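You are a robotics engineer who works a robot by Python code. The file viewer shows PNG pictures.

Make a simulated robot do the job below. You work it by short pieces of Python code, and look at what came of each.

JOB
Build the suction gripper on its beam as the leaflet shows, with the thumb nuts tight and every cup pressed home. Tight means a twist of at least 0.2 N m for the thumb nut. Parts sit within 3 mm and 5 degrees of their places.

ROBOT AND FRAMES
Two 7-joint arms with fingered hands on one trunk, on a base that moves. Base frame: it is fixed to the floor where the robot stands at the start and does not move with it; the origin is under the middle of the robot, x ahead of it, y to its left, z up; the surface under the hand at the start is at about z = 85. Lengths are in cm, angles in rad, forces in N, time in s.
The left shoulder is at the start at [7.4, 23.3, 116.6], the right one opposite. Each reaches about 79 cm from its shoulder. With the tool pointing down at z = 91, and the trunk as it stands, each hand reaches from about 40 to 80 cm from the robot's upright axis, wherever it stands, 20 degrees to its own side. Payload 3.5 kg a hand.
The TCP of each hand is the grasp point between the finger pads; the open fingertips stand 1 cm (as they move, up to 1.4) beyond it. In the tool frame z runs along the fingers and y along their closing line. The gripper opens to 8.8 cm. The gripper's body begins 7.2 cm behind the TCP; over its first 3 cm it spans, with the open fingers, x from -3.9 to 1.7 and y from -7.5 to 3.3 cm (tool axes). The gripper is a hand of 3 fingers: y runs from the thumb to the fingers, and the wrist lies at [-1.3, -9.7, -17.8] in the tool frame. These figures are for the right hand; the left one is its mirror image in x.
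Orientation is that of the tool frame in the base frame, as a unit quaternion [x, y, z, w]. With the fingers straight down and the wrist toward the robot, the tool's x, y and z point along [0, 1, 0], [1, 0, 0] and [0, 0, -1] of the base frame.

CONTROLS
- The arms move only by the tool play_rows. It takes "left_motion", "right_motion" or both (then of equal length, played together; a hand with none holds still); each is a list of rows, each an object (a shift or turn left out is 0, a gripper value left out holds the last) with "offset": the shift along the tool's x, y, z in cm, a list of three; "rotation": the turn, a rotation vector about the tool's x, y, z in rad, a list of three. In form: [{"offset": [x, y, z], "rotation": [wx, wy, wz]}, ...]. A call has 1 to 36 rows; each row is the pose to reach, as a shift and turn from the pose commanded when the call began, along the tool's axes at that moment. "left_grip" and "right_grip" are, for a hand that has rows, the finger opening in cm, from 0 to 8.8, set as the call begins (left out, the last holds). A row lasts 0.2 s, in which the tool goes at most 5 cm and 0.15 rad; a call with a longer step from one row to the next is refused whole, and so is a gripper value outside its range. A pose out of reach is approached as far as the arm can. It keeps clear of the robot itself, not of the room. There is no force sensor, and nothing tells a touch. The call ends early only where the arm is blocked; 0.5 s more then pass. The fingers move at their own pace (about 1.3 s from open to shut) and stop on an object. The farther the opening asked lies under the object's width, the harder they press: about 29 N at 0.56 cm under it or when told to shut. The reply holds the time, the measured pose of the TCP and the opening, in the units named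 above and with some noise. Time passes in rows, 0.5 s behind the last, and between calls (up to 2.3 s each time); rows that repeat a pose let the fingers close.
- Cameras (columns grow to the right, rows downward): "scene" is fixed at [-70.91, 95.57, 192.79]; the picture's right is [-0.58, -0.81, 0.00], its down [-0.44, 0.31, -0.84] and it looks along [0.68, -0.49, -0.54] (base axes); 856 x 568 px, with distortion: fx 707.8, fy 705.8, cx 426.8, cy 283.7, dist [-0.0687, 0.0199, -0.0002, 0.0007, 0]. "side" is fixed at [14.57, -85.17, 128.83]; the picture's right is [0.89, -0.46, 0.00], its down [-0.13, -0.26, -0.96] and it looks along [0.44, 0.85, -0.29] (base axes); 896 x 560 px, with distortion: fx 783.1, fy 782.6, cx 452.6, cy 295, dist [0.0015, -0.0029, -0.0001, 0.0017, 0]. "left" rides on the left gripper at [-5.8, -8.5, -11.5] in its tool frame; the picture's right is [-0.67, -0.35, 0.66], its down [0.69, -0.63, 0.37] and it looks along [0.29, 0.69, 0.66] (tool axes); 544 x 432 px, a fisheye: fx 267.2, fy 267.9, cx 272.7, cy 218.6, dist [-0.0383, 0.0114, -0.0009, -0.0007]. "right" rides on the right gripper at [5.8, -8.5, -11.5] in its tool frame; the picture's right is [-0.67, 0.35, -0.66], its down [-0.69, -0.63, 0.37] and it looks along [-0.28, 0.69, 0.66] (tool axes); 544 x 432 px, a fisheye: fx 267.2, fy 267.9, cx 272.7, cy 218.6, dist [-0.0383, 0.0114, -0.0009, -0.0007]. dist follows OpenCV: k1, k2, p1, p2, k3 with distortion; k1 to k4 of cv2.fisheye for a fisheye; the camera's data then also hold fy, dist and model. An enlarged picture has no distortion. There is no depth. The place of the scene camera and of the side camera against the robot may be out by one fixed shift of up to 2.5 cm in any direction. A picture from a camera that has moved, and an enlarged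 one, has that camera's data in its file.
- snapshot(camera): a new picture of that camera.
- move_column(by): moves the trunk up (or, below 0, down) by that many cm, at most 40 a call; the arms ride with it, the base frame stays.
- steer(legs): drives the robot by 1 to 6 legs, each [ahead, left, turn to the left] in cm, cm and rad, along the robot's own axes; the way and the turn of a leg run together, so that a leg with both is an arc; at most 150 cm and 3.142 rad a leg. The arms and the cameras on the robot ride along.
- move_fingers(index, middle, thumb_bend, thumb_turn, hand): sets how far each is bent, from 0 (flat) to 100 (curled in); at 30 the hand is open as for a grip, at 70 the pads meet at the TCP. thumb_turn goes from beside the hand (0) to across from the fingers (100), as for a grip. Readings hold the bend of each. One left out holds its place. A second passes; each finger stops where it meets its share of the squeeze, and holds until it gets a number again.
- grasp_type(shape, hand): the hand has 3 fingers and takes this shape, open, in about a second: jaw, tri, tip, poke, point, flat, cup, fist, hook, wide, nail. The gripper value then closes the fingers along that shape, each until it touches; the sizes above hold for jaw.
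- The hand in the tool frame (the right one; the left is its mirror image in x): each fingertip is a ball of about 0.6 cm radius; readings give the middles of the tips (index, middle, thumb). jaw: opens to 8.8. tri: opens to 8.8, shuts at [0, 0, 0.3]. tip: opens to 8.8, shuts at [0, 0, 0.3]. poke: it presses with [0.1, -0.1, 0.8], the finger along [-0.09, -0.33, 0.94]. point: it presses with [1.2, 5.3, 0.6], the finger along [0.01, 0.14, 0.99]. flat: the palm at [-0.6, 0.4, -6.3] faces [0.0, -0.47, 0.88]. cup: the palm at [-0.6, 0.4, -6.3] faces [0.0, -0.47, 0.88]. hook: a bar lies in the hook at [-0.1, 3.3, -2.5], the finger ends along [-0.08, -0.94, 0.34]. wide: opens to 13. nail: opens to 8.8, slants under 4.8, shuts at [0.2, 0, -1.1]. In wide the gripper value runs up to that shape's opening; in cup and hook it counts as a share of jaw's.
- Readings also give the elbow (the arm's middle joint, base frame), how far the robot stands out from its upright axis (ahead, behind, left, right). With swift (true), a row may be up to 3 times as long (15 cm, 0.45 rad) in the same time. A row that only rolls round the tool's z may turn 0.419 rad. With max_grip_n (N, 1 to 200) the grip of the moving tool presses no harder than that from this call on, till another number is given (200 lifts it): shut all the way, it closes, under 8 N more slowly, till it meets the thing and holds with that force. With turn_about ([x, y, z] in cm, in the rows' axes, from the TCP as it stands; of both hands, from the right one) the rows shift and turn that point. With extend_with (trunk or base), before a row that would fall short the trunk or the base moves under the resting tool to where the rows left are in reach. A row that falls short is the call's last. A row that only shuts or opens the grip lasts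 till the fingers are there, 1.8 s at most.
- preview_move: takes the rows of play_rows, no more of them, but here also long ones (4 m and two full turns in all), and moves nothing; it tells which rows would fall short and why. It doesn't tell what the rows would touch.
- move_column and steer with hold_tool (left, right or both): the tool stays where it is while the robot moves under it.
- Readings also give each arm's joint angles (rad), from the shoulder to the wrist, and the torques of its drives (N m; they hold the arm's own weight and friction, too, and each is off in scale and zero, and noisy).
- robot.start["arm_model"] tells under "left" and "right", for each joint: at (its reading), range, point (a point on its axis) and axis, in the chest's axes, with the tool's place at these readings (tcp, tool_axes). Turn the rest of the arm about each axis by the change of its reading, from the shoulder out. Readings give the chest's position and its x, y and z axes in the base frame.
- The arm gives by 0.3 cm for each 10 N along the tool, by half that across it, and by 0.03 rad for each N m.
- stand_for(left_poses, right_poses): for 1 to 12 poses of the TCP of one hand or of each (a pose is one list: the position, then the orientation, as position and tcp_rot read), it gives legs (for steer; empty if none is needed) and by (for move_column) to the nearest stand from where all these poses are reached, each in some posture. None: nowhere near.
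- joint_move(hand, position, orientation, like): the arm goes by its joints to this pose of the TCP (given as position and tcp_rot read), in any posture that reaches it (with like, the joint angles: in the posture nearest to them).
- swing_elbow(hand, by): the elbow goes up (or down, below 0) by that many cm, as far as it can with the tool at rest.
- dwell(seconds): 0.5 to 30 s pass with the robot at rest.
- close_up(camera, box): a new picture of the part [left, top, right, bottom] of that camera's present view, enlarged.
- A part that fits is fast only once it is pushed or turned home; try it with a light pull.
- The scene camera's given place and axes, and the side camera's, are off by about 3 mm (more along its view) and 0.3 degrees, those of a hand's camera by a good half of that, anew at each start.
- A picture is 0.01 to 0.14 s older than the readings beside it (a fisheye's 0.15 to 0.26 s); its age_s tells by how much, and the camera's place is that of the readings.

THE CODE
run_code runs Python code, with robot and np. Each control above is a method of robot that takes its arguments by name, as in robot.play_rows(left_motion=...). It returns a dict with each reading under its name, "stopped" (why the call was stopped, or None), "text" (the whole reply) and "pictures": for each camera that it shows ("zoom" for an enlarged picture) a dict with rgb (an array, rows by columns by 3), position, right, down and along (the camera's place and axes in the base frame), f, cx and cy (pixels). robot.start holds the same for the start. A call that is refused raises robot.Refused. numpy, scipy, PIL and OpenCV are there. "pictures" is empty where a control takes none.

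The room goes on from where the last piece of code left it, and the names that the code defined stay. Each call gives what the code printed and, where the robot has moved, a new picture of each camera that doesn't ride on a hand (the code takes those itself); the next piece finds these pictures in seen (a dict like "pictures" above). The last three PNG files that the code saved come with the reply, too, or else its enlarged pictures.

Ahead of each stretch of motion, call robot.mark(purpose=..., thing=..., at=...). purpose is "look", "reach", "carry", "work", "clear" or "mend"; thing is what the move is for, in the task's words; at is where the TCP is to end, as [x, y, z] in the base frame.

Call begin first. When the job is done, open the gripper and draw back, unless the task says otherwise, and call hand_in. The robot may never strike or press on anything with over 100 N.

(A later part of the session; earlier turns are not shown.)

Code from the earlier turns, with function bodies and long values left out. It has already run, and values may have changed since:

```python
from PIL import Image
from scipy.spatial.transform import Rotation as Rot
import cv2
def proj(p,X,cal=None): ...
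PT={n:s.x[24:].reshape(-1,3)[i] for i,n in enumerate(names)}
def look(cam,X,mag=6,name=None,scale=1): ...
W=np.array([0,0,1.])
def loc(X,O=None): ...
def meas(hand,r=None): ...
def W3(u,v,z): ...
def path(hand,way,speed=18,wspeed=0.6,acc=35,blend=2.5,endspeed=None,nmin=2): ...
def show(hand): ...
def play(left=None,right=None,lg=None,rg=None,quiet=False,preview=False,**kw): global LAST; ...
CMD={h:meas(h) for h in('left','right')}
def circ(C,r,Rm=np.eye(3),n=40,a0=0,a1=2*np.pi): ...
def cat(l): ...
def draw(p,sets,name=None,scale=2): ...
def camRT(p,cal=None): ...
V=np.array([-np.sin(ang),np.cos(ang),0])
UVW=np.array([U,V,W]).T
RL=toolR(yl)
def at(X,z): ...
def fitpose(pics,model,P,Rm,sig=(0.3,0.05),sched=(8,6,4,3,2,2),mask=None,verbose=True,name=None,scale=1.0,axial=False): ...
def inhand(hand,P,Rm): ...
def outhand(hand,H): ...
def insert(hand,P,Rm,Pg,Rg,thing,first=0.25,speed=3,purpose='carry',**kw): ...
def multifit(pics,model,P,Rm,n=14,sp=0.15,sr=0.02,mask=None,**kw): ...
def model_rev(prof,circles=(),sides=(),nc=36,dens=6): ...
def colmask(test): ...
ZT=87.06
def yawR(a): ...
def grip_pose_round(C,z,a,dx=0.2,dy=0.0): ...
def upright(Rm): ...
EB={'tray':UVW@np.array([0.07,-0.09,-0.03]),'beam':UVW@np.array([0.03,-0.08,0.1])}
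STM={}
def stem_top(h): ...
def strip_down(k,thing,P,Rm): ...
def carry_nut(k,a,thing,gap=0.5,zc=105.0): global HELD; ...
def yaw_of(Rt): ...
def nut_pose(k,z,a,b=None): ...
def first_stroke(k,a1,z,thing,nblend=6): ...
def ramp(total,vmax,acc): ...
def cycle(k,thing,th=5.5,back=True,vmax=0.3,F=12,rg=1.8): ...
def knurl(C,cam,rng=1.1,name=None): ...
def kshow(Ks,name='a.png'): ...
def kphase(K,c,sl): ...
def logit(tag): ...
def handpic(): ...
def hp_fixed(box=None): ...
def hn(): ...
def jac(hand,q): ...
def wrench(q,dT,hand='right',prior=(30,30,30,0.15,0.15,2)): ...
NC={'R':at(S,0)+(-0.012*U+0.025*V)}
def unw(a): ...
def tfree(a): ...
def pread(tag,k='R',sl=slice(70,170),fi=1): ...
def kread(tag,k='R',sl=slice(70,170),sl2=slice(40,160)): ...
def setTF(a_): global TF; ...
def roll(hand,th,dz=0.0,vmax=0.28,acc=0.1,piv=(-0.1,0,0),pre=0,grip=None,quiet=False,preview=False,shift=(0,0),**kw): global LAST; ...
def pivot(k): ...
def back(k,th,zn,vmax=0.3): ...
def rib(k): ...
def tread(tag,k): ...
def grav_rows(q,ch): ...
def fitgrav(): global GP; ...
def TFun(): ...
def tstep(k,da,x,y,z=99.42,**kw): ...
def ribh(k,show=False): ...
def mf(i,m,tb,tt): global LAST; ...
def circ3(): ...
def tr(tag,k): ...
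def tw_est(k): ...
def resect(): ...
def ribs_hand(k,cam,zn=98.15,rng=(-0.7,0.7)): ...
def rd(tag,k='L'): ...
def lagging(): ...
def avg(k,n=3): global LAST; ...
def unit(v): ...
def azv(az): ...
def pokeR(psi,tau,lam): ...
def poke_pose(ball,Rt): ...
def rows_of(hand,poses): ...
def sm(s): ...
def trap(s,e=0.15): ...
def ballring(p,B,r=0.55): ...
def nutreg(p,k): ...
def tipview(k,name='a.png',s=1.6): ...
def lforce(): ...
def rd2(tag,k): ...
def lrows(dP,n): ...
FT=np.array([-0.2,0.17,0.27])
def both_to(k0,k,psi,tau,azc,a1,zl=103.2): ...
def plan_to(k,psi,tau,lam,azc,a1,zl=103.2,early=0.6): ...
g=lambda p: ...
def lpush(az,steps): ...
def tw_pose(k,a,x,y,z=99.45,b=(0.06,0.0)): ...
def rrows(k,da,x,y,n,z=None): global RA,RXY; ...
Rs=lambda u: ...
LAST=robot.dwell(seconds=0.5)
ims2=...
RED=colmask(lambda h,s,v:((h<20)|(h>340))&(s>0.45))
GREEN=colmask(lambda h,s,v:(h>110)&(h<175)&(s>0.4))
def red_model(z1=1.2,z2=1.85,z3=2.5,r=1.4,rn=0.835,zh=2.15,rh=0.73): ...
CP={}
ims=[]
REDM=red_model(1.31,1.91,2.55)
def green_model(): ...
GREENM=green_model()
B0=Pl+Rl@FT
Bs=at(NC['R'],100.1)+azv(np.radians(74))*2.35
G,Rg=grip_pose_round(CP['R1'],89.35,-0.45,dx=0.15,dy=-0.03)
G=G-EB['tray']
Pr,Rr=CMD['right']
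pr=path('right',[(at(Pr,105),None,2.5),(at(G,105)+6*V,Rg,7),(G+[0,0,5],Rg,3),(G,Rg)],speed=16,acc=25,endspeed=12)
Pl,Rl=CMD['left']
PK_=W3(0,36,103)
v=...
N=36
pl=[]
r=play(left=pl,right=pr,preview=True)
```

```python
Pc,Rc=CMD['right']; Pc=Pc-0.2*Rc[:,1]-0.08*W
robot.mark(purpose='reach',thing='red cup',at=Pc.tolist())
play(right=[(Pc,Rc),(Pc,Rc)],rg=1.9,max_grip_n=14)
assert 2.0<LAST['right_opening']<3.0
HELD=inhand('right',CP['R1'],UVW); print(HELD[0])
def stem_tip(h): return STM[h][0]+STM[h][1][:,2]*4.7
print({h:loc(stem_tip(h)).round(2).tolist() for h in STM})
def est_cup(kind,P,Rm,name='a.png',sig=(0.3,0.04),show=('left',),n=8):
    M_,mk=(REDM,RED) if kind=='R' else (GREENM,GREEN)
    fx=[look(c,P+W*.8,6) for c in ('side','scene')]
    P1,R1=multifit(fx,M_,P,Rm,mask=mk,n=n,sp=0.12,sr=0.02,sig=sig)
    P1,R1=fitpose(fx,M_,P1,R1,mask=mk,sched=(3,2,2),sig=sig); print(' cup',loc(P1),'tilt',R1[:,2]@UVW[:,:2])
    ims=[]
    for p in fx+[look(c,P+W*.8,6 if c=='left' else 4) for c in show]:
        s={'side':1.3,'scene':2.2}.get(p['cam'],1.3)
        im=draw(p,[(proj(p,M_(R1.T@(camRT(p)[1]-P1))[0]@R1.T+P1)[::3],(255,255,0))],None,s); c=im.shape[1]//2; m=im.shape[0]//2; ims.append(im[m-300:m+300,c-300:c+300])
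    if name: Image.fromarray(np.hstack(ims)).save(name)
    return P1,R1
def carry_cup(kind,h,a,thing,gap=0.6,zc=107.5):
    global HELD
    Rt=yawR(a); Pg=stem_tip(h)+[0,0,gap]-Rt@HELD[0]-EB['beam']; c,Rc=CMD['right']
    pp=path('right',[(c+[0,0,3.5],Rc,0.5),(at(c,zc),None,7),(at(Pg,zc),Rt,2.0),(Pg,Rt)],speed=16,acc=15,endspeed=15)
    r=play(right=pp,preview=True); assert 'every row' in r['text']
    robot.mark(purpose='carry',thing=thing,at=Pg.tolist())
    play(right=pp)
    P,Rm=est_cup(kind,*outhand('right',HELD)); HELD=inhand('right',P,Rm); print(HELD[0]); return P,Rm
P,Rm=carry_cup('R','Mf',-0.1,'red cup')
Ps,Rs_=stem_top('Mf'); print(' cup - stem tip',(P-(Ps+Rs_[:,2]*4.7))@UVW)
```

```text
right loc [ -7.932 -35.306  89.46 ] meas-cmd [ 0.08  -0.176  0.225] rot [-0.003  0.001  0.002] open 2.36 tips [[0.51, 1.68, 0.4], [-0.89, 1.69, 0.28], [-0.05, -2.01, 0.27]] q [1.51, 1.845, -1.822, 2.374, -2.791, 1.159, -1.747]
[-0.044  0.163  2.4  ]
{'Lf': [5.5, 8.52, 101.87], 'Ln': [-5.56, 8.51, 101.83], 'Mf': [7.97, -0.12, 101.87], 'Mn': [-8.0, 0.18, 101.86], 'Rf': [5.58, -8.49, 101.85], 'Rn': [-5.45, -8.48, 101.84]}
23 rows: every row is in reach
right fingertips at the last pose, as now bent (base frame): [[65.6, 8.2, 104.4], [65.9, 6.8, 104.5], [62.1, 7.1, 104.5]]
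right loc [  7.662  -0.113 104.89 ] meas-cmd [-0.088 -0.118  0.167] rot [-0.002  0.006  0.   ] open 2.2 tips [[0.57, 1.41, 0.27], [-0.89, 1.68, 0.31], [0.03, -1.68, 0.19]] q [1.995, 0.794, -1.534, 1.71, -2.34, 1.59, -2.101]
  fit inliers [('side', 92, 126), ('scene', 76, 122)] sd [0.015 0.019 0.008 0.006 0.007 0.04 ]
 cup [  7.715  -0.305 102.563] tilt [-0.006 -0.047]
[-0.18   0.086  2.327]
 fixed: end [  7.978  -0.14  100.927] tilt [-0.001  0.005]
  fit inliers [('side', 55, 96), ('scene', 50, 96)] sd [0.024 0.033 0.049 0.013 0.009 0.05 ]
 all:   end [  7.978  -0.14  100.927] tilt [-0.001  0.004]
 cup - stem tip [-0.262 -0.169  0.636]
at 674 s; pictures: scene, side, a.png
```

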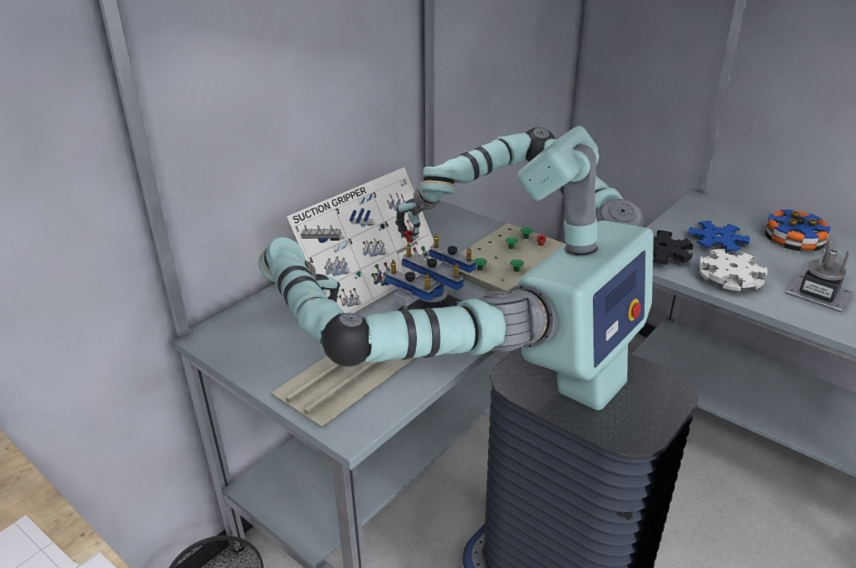

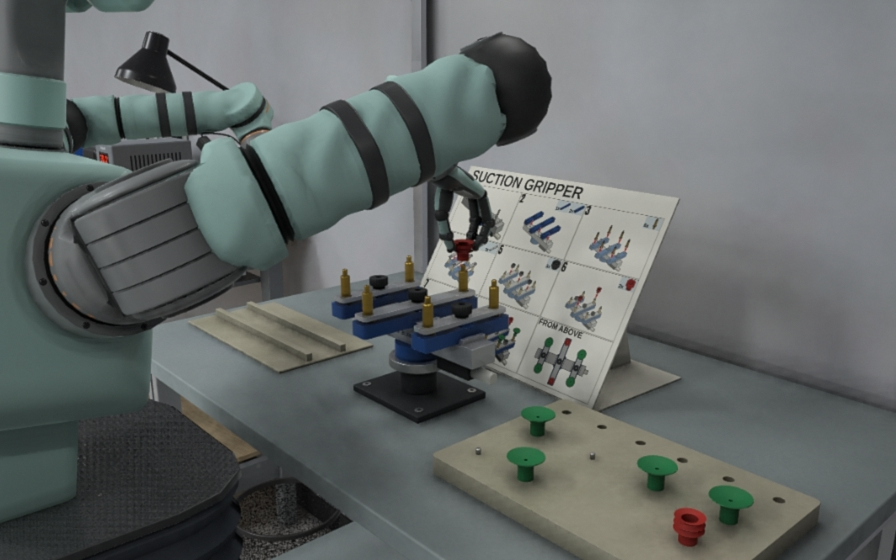

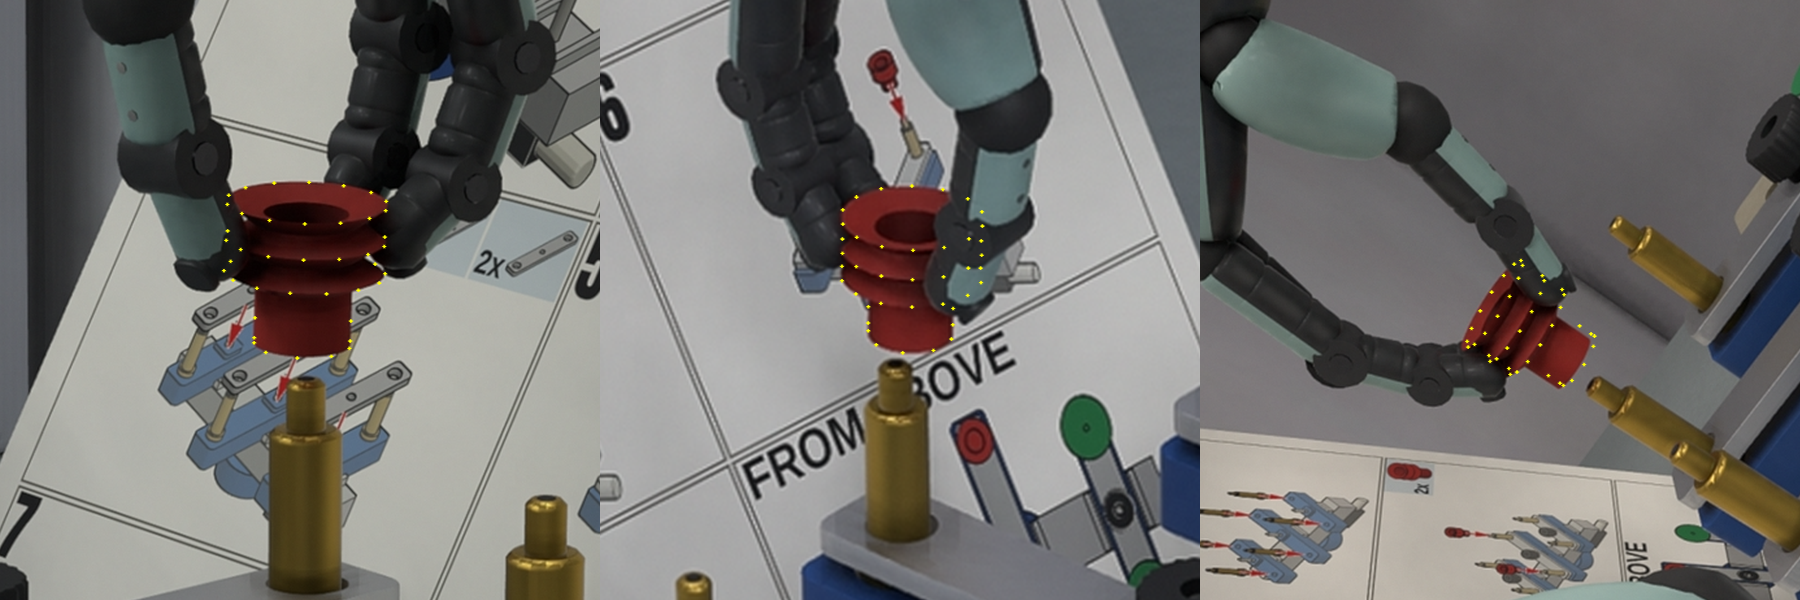

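```python
TIP={}; TIP['Mf']=at(Ps+Rs_[:,2]*4.7,101.87)
def zforce():
    w,sd,res=wrench(LAST['right_joint angles'],np.array(LAST['right_joint torques'])-TFun(),prior=(30,30,30,0.12,0.12,0.12)); return ((meas('right')[1]@w[:3])@UVW).round(1)
print('F',zforce())
insert('right',P,Rm,TIP['Mf']+0.15*W,upright(Rm),'red cup',first=0.5,speed=2)
P,Rm=est_cup('R',*outhand('right',HELD)); print(' cup - tip',(P-TIP['Mf'])@UVW,'F',zforce())
```

```text
F [-0.3 -0.   0.6]
right loc [  8.039   0.18  104.26 ] meas-cmd [ 0.015 -0.094  0.097] rot [-0.004 -0.002  0.007] open 2.2 tips [[0.57, 1.41, 0.27], [-0.89, 1.68, 0.31], [0.03, -1.68, 0.19]] q [2.011, 0.752, -1.566, 1.674, -2.347, 1.607, -2.128]
  fit inliers [('side', 96, 127), ('scene', 77, 122)] sd [0.015 0.019 0.007 0.006 0.007 0.04 ]
 cup [  8.046  -0.123 102.021] tilt [-0.007  0.001]
 cup - tip [0.068 0.013 0.151] F [-0.2  0.2  0.2]
at 675 s; pictures: scene, side, a.png
```

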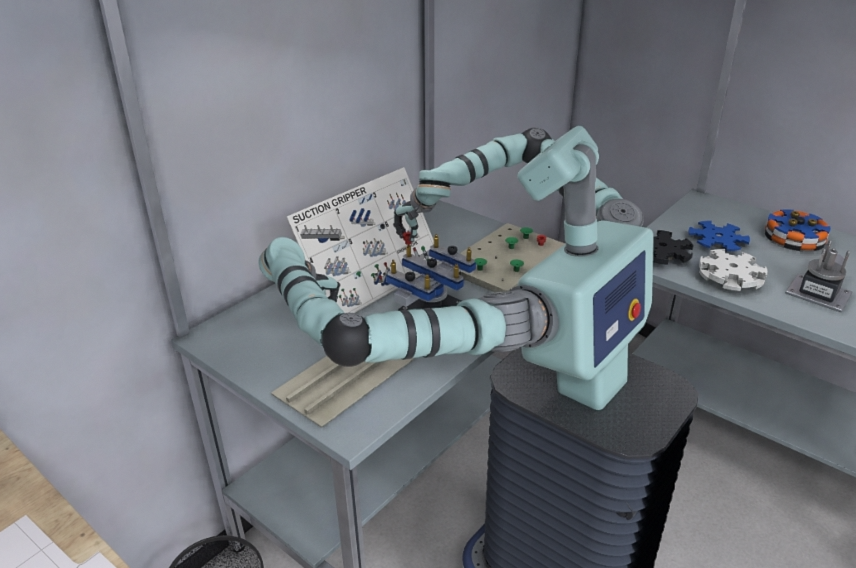

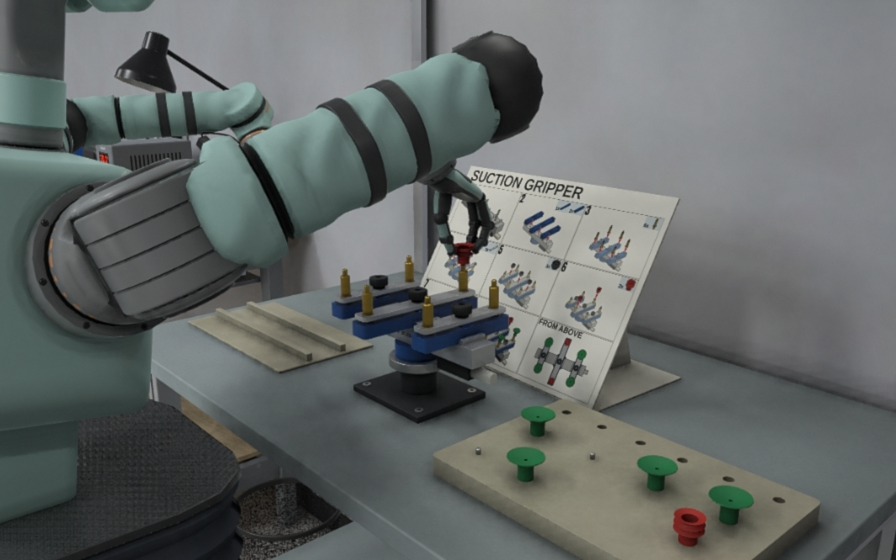

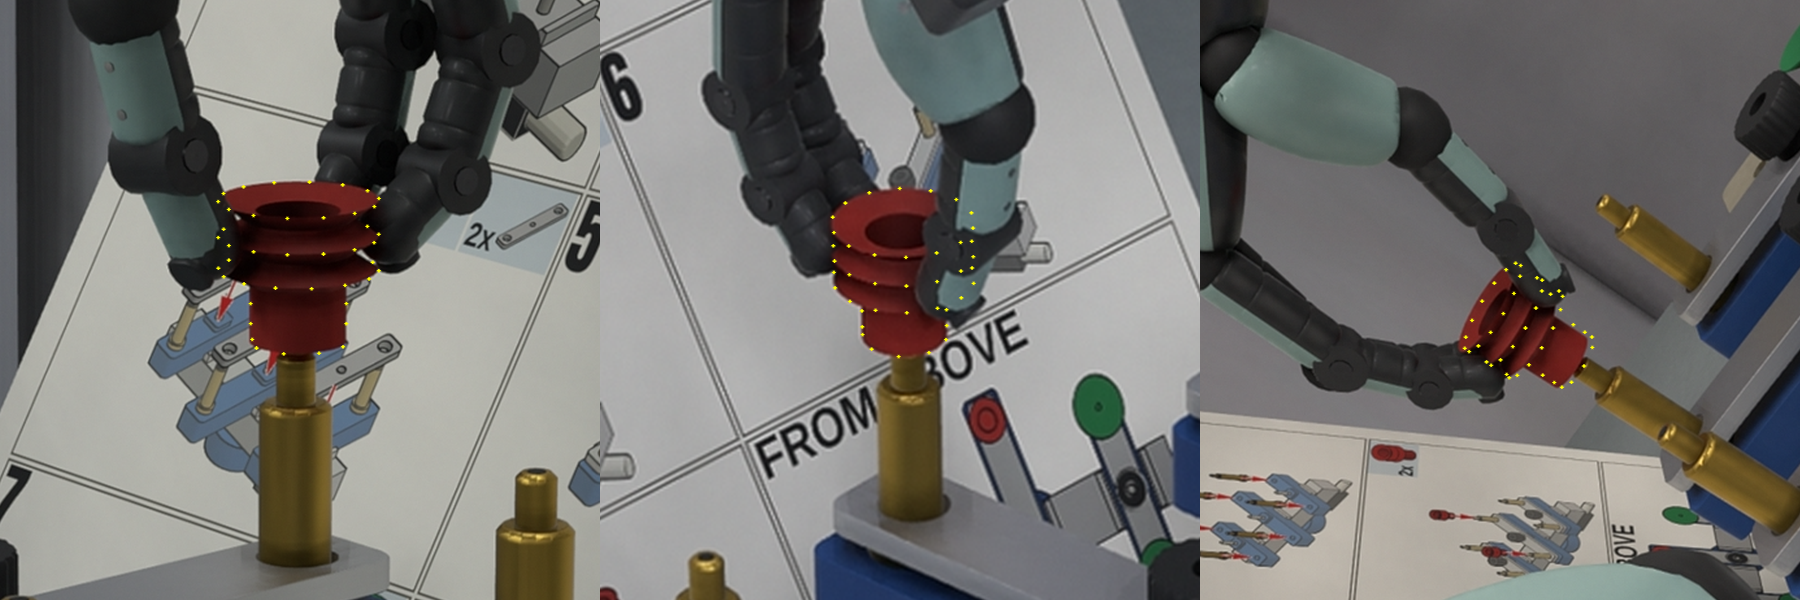

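```python
import inspect
P,Rm=est_cup('R',P,Rm)
print((P-TIP['Mf'])@UVW, zforce()); show('right')
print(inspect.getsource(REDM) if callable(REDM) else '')
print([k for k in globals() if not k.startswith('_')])
```

```text
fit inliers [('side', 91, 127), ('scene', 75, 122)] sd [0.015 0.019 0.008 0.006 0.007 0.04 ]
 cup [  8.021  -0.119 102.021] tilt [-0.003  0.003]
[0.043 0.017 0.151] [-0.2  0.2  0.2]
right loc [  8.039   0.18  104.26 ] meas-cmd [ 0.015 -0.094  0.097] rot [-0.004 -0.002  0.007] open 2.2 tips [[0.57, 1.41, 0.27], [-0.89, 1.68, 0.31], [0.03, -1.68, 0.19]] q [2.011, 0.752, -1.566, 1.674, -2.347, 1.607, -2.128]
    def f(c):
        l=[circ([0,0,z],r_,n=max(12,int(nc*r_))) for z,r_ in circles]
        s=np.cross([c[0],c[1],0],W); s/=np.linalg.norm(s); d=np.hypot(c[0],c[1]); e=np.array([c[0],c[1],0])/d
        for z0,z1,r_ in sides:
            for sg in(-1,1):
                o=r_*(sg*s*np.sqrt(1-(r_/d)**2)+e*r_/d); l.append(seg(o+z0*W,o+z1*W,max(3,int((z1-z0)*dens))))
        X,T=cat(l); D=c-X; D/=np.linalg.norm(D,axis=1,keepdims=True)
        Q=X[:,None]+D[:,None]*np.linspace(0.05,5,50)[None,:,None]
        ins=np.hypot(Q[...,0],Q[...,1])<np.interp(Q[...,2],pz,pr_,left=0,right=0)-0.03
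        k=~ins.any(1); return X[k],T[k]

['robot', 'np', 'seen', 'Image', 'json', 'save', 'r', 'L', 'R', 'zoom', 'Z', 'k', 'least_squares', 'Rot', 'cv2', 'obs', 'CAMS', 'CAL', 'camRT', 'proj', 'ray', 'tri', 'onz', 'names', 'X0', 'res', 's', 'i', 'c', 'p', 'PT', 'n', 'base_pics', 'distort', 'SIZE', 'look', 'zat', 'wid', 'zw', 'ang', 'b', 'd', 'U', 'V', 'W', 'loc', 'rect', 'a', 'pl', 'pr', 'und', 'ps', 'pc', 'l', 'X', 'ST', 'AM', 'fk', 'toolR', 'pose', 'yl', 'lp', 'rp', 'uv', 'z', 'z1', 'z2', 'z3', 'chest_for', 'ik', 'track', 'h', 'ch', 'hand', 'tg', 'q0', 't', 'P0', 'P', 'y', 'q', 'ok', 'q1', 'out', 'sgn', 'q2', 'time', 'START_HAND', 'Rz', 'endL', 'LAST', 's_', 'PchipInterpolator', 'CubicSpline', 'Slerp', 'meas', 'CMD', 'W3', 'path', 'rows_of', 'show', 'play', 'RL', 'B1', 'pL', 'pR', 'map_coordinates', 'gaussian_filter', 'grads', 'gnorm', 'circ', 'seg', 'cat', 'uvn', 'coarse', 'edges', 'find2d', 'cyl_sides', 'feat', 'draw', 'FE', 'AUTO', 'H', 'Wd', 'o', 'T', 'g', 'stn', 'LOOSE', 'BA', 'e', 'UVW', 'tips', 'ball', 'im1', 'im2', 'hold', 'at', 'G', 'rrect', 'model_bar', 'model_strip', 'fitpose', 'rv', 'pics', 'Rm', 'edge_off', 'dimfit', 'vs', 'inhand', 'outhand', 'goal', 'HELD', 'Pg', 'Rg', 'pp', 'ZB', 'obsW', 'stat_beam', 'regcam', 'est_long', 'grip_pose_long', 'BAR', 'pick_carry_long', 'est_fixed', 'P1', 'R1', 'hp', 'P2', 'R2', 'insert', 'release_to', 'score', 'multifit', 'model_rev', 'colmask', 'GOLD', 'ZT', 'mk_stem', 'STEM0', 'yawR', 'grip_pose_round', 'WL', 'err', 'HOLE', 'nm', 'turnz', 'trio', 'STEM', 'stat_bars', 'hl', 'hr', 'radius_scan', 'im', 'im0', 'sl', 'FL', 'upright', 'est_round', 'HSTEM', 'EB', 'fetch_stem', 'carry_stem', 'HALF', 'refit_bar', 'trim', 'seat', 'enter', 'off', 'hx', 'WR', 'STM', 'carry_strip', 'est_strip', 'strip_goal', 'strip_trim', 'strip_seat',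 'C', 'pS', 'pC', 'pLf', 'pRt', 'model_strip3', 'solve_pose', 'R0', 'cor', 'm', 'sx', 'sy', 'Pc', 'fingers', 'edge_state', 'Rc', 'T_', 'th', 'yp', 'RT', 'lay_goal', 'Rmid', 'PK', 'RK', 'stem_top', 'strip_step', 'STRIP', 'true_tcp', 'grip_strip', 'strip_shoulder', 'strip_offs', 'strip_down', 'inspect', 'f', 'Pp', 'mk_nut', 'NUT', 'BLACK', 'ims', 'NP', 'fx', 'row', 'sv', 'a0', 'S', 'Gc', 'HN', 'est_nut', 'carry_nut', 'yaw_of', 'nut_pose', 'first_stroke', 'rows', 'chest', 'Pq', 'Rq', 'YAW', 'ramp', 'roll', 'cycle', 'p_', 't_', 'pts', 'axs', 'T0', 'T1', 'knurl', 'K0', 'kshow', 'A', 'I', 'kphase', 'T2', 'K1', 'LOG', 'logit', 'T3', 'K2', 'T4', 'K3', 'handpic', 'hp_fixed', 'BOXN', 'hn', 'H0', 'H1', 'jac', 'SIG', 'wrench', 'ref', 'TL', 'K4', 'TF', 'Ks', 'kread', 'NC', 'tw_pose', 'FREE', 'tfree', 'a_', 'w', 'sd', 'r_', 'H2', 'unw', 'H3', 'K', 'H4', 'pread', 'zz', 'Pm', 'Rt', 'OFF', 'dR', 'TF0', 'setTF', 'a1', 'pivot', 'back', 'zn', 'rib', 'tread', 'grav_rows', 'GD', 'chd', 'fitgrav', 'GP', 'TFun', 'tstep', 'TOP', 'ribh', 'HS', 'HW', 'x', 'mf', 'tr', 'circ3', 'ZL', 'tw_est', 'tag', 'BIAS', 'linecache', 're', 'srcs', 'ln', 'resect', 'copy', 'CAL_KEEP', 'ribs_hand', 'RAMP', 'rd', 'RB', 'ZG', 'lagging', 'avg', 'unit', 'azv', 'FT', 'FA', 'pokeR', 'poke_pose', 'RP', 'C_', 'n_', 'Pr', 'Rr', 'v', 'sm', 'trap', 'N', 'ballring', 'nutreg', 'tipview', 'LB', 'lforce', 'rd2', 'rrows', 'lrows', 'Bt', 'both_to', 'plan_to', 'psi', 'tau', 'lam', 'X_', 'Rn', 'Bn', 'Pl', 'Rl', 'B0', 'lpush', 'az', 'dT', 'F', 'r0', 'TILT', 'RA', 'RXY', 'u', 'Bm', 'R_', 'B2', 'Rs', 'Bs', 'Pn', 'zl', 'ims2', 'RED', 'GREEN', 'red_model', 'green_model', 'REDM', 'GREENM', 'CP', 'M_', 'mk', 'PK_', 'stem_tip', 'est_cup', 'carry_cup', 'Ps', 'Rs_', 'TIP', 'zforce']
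at 675 s; pictures: a.png
```

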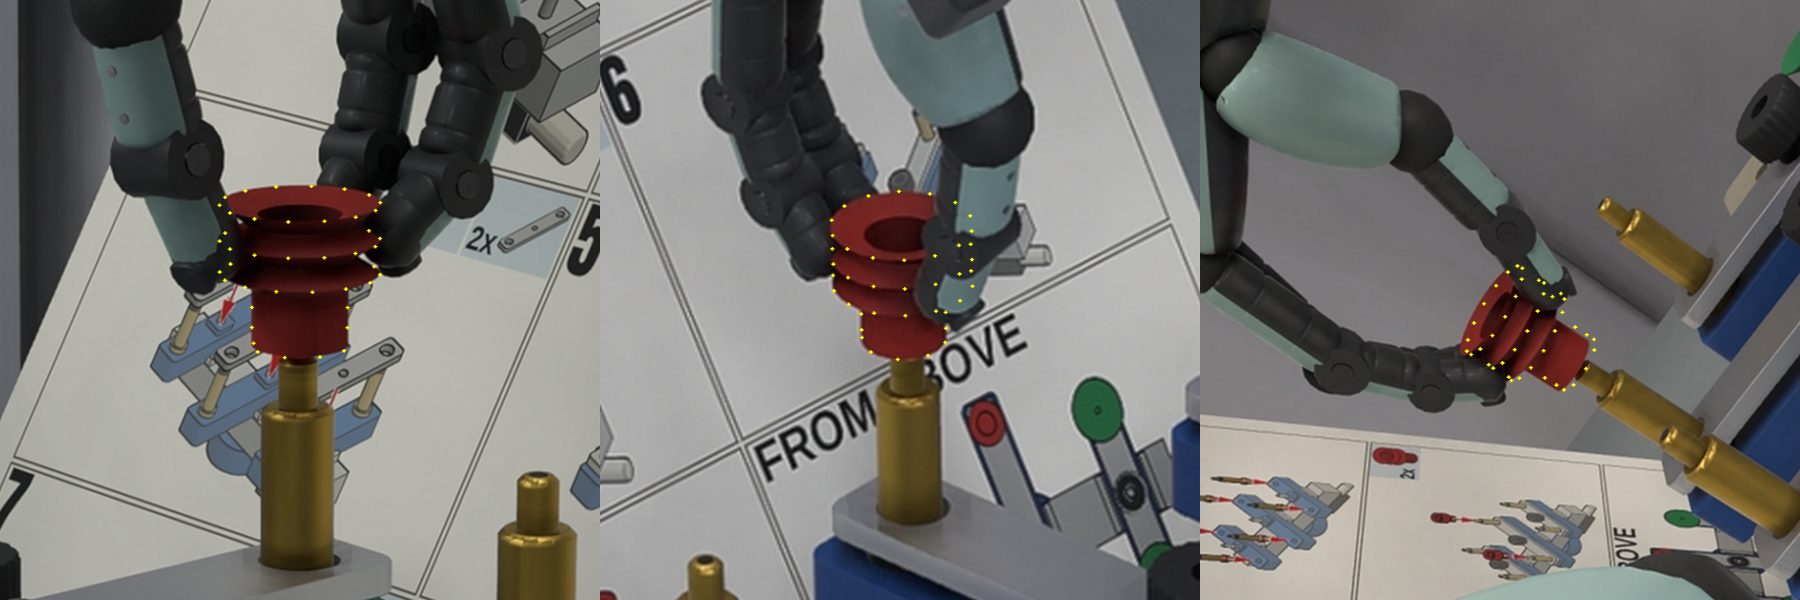

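```python
insert('right',P,Rm,at(TIP['Mf'],101.3),upright(Rm),'red cup',first=0.2,speed=2)
print(zforce())
P,Rm=est_cup('R',*outhand('right',inhand('right',at(TIP['Mf'],101.35),Rm)))
print((P-TIP['Mf'])@UVW)
```

```text
right loc [  7.949   0.153 103.57 ] meas-cmd [-0.038 -0.099  0.127] rot [-0.002  0.001  0.007] open 2.12 tips [[0.6, 1.43, 0.37], [-1.06, 1.58, 0.23], [0.12, -1.7, 0.19]] q [1.995, 0.752, -1.567, 1.679, -2.353, 1.597, -2.115]
[-0.1  0.   1. ]
  fit inliers [('side', 92, 127), ('scene', 71, 120)] sd [0.015 0.02  0.008 0.006 0.007 0.04 ]
 cup [  7.975  -0.165 101.25 ] tilt [-0.009  0.011]
[-0.003 -0.029 -0.62 ]
at 677 s; pictures: scene, side, a.png
```

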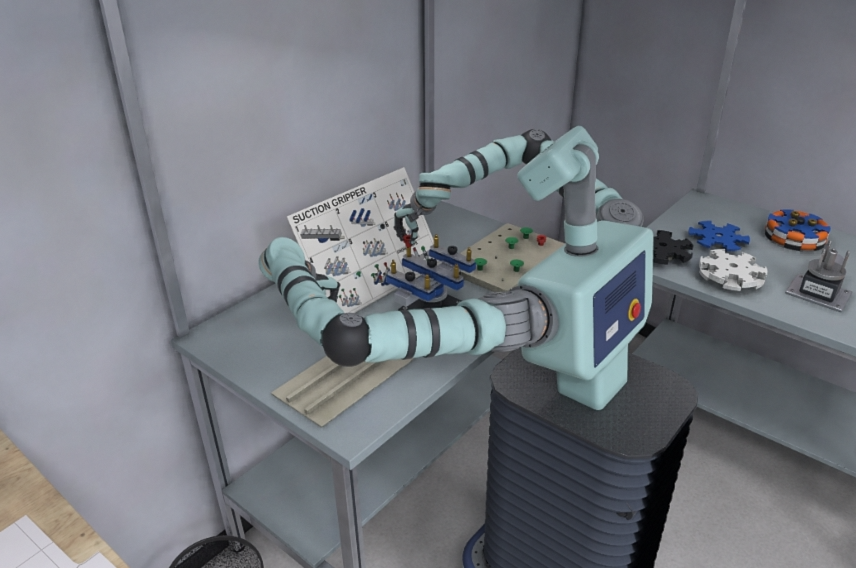

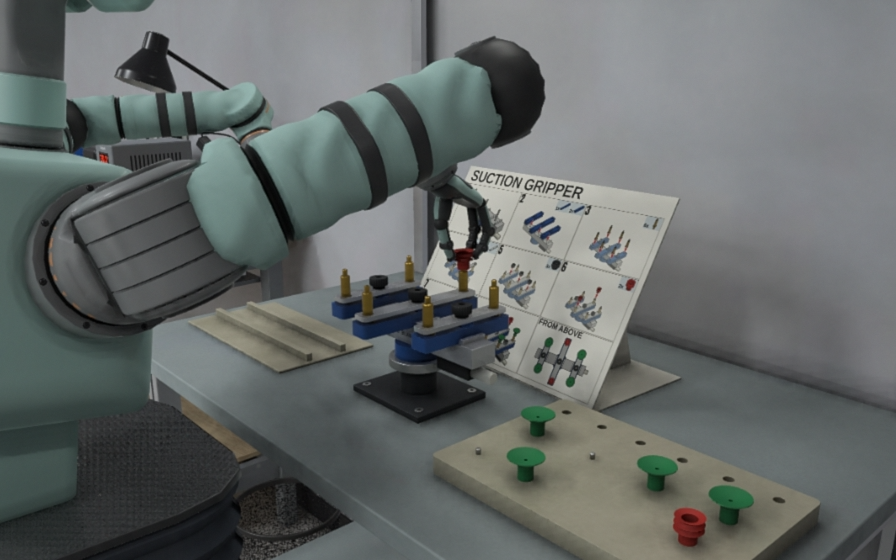

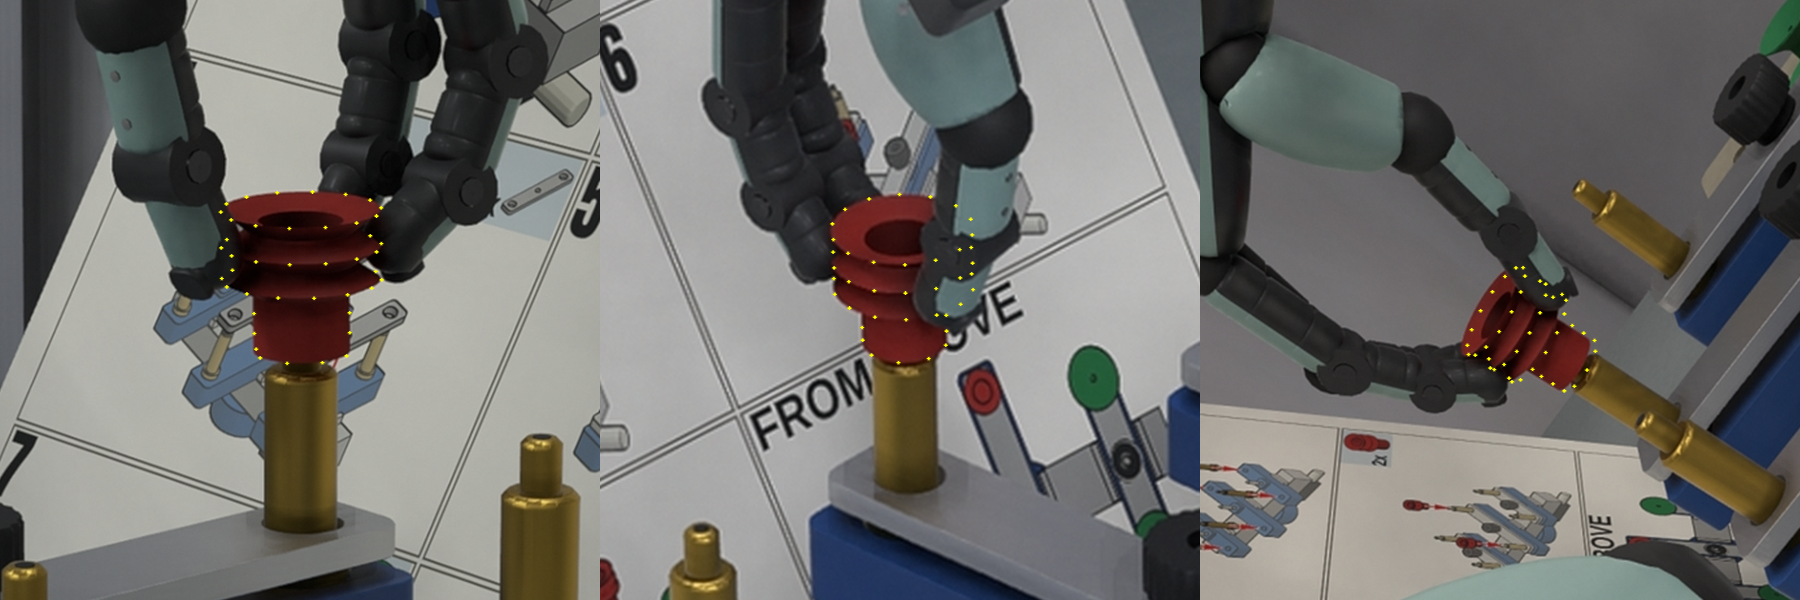

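```python
HELD=inhand('right',P,Rm)
c,Rc=CMD['right']; Pz0=c[2]-P[2]; print('cmd above cup',Pz0)
robot.mark(purpose='work',thing='red cup',at=(c-W*0.65).tolist())
play(right=path('right',[(c-W*0.65,Rc)],speed=2,acc=4),max_grip_n=20)
print(zforce())
P,Rm=est_cup('R',P-W*0.3,Rm)
print((P-TIP['Mf'])@UVW)
```

```text
cmd above cup 2.192205466098059
right loc [  7.969   0.189 103.12 ] meas-cmd [-0.019 -0.063  0.327] rot [-0.     0.003  0.004] open 2.2 tips [[0.43, 1.37, 0.26], [-1.06, 1.58, 0.23], [0.02, -1.67, 0.2]] q [1.988, 0.749, -1.571, 1.679, -2.36, 1.59, -2.107]
[-0.  -0.  -5.8]
  fit inliers [('side', 91, 127), ('scene', 69, 122)] sd [0.015 0.02  0.008 0.006 0.007 0.04 ]
 cup [  7.982  -0.141 100.961] tilt [-0.004  0.001]
[ 0.004 -0.005 -0.909]
at 678 s; pictures: scene, side, a.png
```

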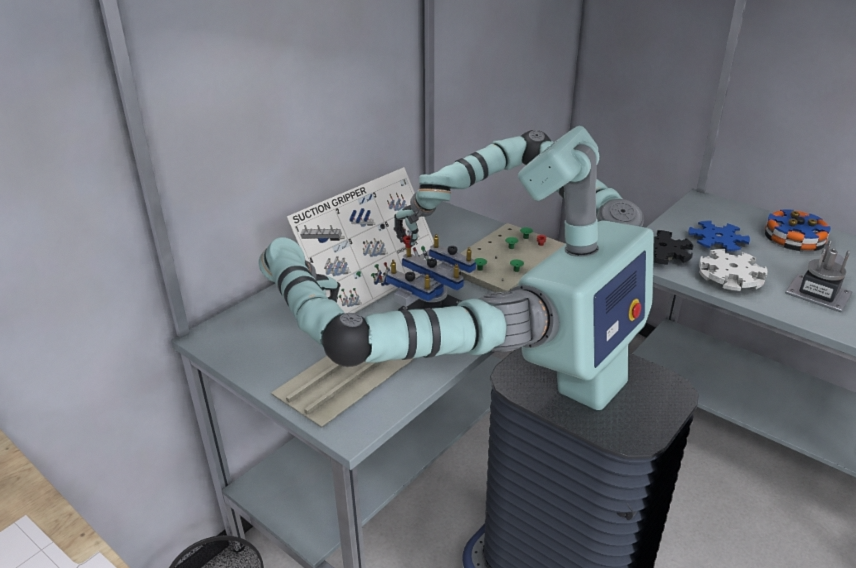

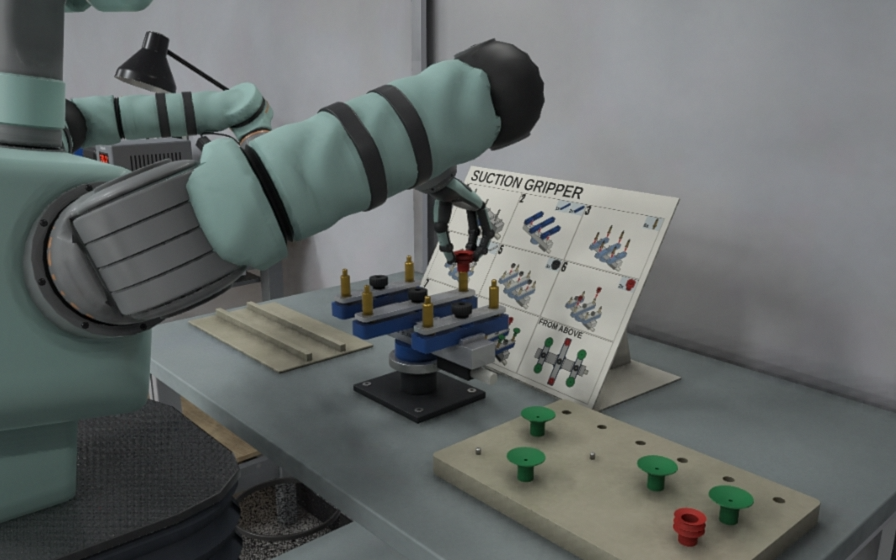

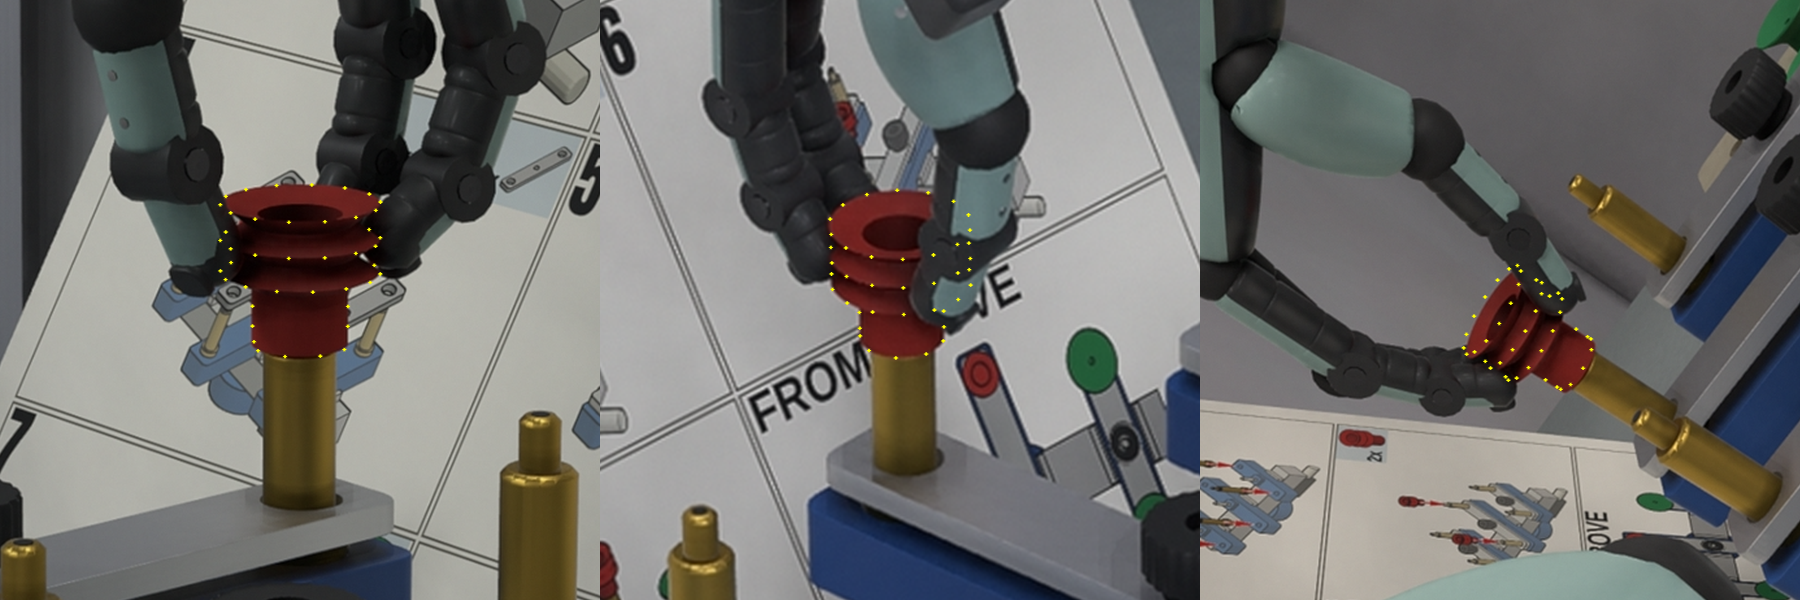

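```python
c,Rc=CMD['right']
robot.mark(purpose='work',thing='red cup',at=(c-W*0.4).tolist())
play(right=path('right',[(c-W*0.4,Rc)],speed=2,acc=4))
print(zforce())
P,Rm=est_cup('R',P-W*0.05,Rm)
print((P-TIP['Mf'])@UVW)
```

```text
right loc [  8.062   0.267 103.08 ] meas-cmd [0.075 0.016 0.687] rot [ 0.002 -0.001  0.006] open 2.2 tips [[0.43, 1.37, 0.26], [-0.96, 1.58, 0.17], [0.02, -1.67, 0.2]] q [1.986, 0.747, -1.573, 1.677, -2.363, 1.587, -2.103]
[ -0.9   0.3 -10.2]
  fit inliers [('side', 91, 127), ('scene', 70, 122)] sd [0.015 0.022 0.008 0.006 0.007 0.04 ]
 cup [  7.976  -0.145 100.952] tilt [-0.002  0.003]
[-0.001 -0.009 -0.918]
at 679 s; pictures: scene, side, a.png
```

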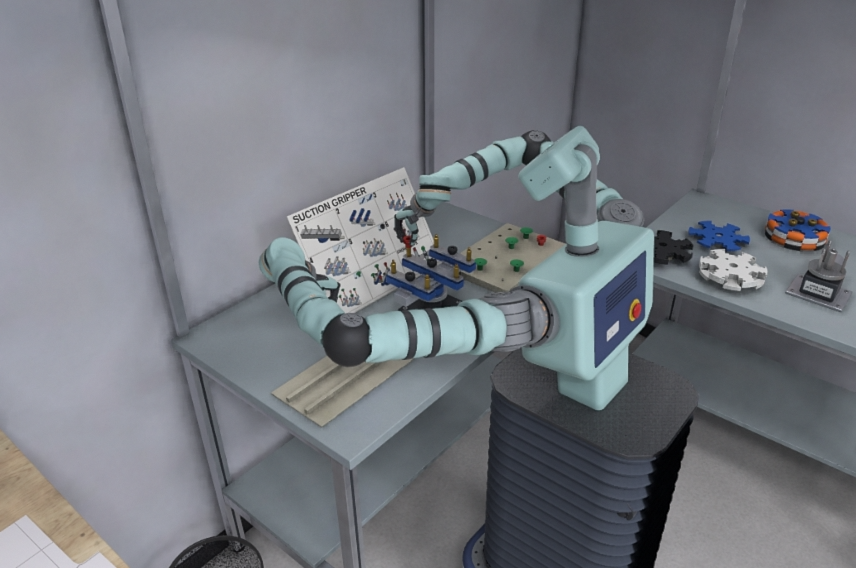

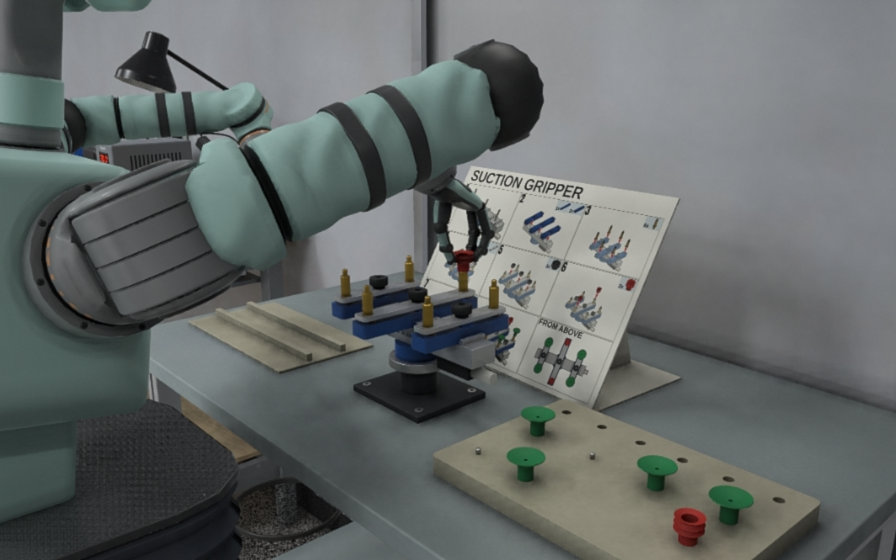

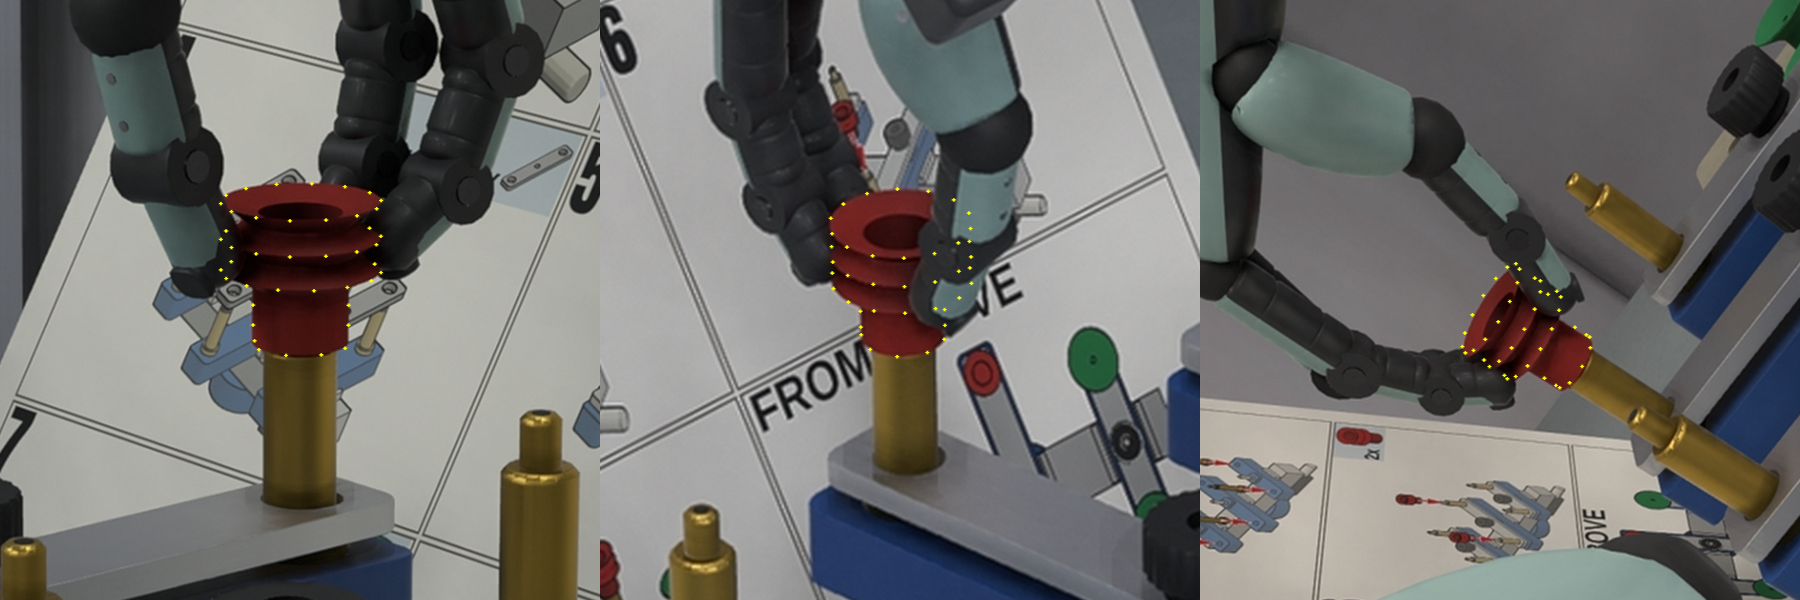

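```python
print(ZT, CP)
c,Rc=CMD['right']; Ph=P.copy()
robot.mark(purpose='work',thing='red cup',at=(c+W*1.0).tolist())
play(right=path('right',[(c+W*1.0,Rc)],speed=2.5,acc=5))
print(zforce())
P,Rm=est_cup('R',P+W*0.1,Rm)
print((P-TIP['Mf'])@UVW, (P-Ph)@UVW)
```

```text
87.06 {'R1': array([ 58.021, -30.861,  87.06 ]), 'R2': array([ 62.356, -39.406,  87.06 ]), 'G1': array([ 62.014, -15.398,  87.06 ]), 'G2': array([ 55.337, -23.37 ,  87.06 ]), 'G3': array([ 66.109, -30.87 ,  87.06 ]), 'G4': array([ 68.158, -38.599,  87.06 ])}
right loc [  7.999   0.263 103.21 ] meas-cmd [ 0.012  0.012 -0.183] rot [-0.     0.003  0.007] open 1.97 tips [[0.63, 1.49, 0.3], [-1.02, 1.64, 0.29], [0.02, -1.67, 0.2]] q [1.995, 0.75, -1.571, 1.682, -2.353, 1.593, -2.108]
[ 0.3 -0.4  6. ]
  fit inliers [('side', 82, 126), ('scene', 74, 122)] sd [0.015 0.021 0.008 0.006 0.007 0.04 ]
 cup [  7.971  -0.154 100.961] tilt [-0.003 -0.001]
[-0.007 -0.018 -0.909] [-0.005 -0.009  0.009]
at 680 s; pictures: scene, side, a.png
```

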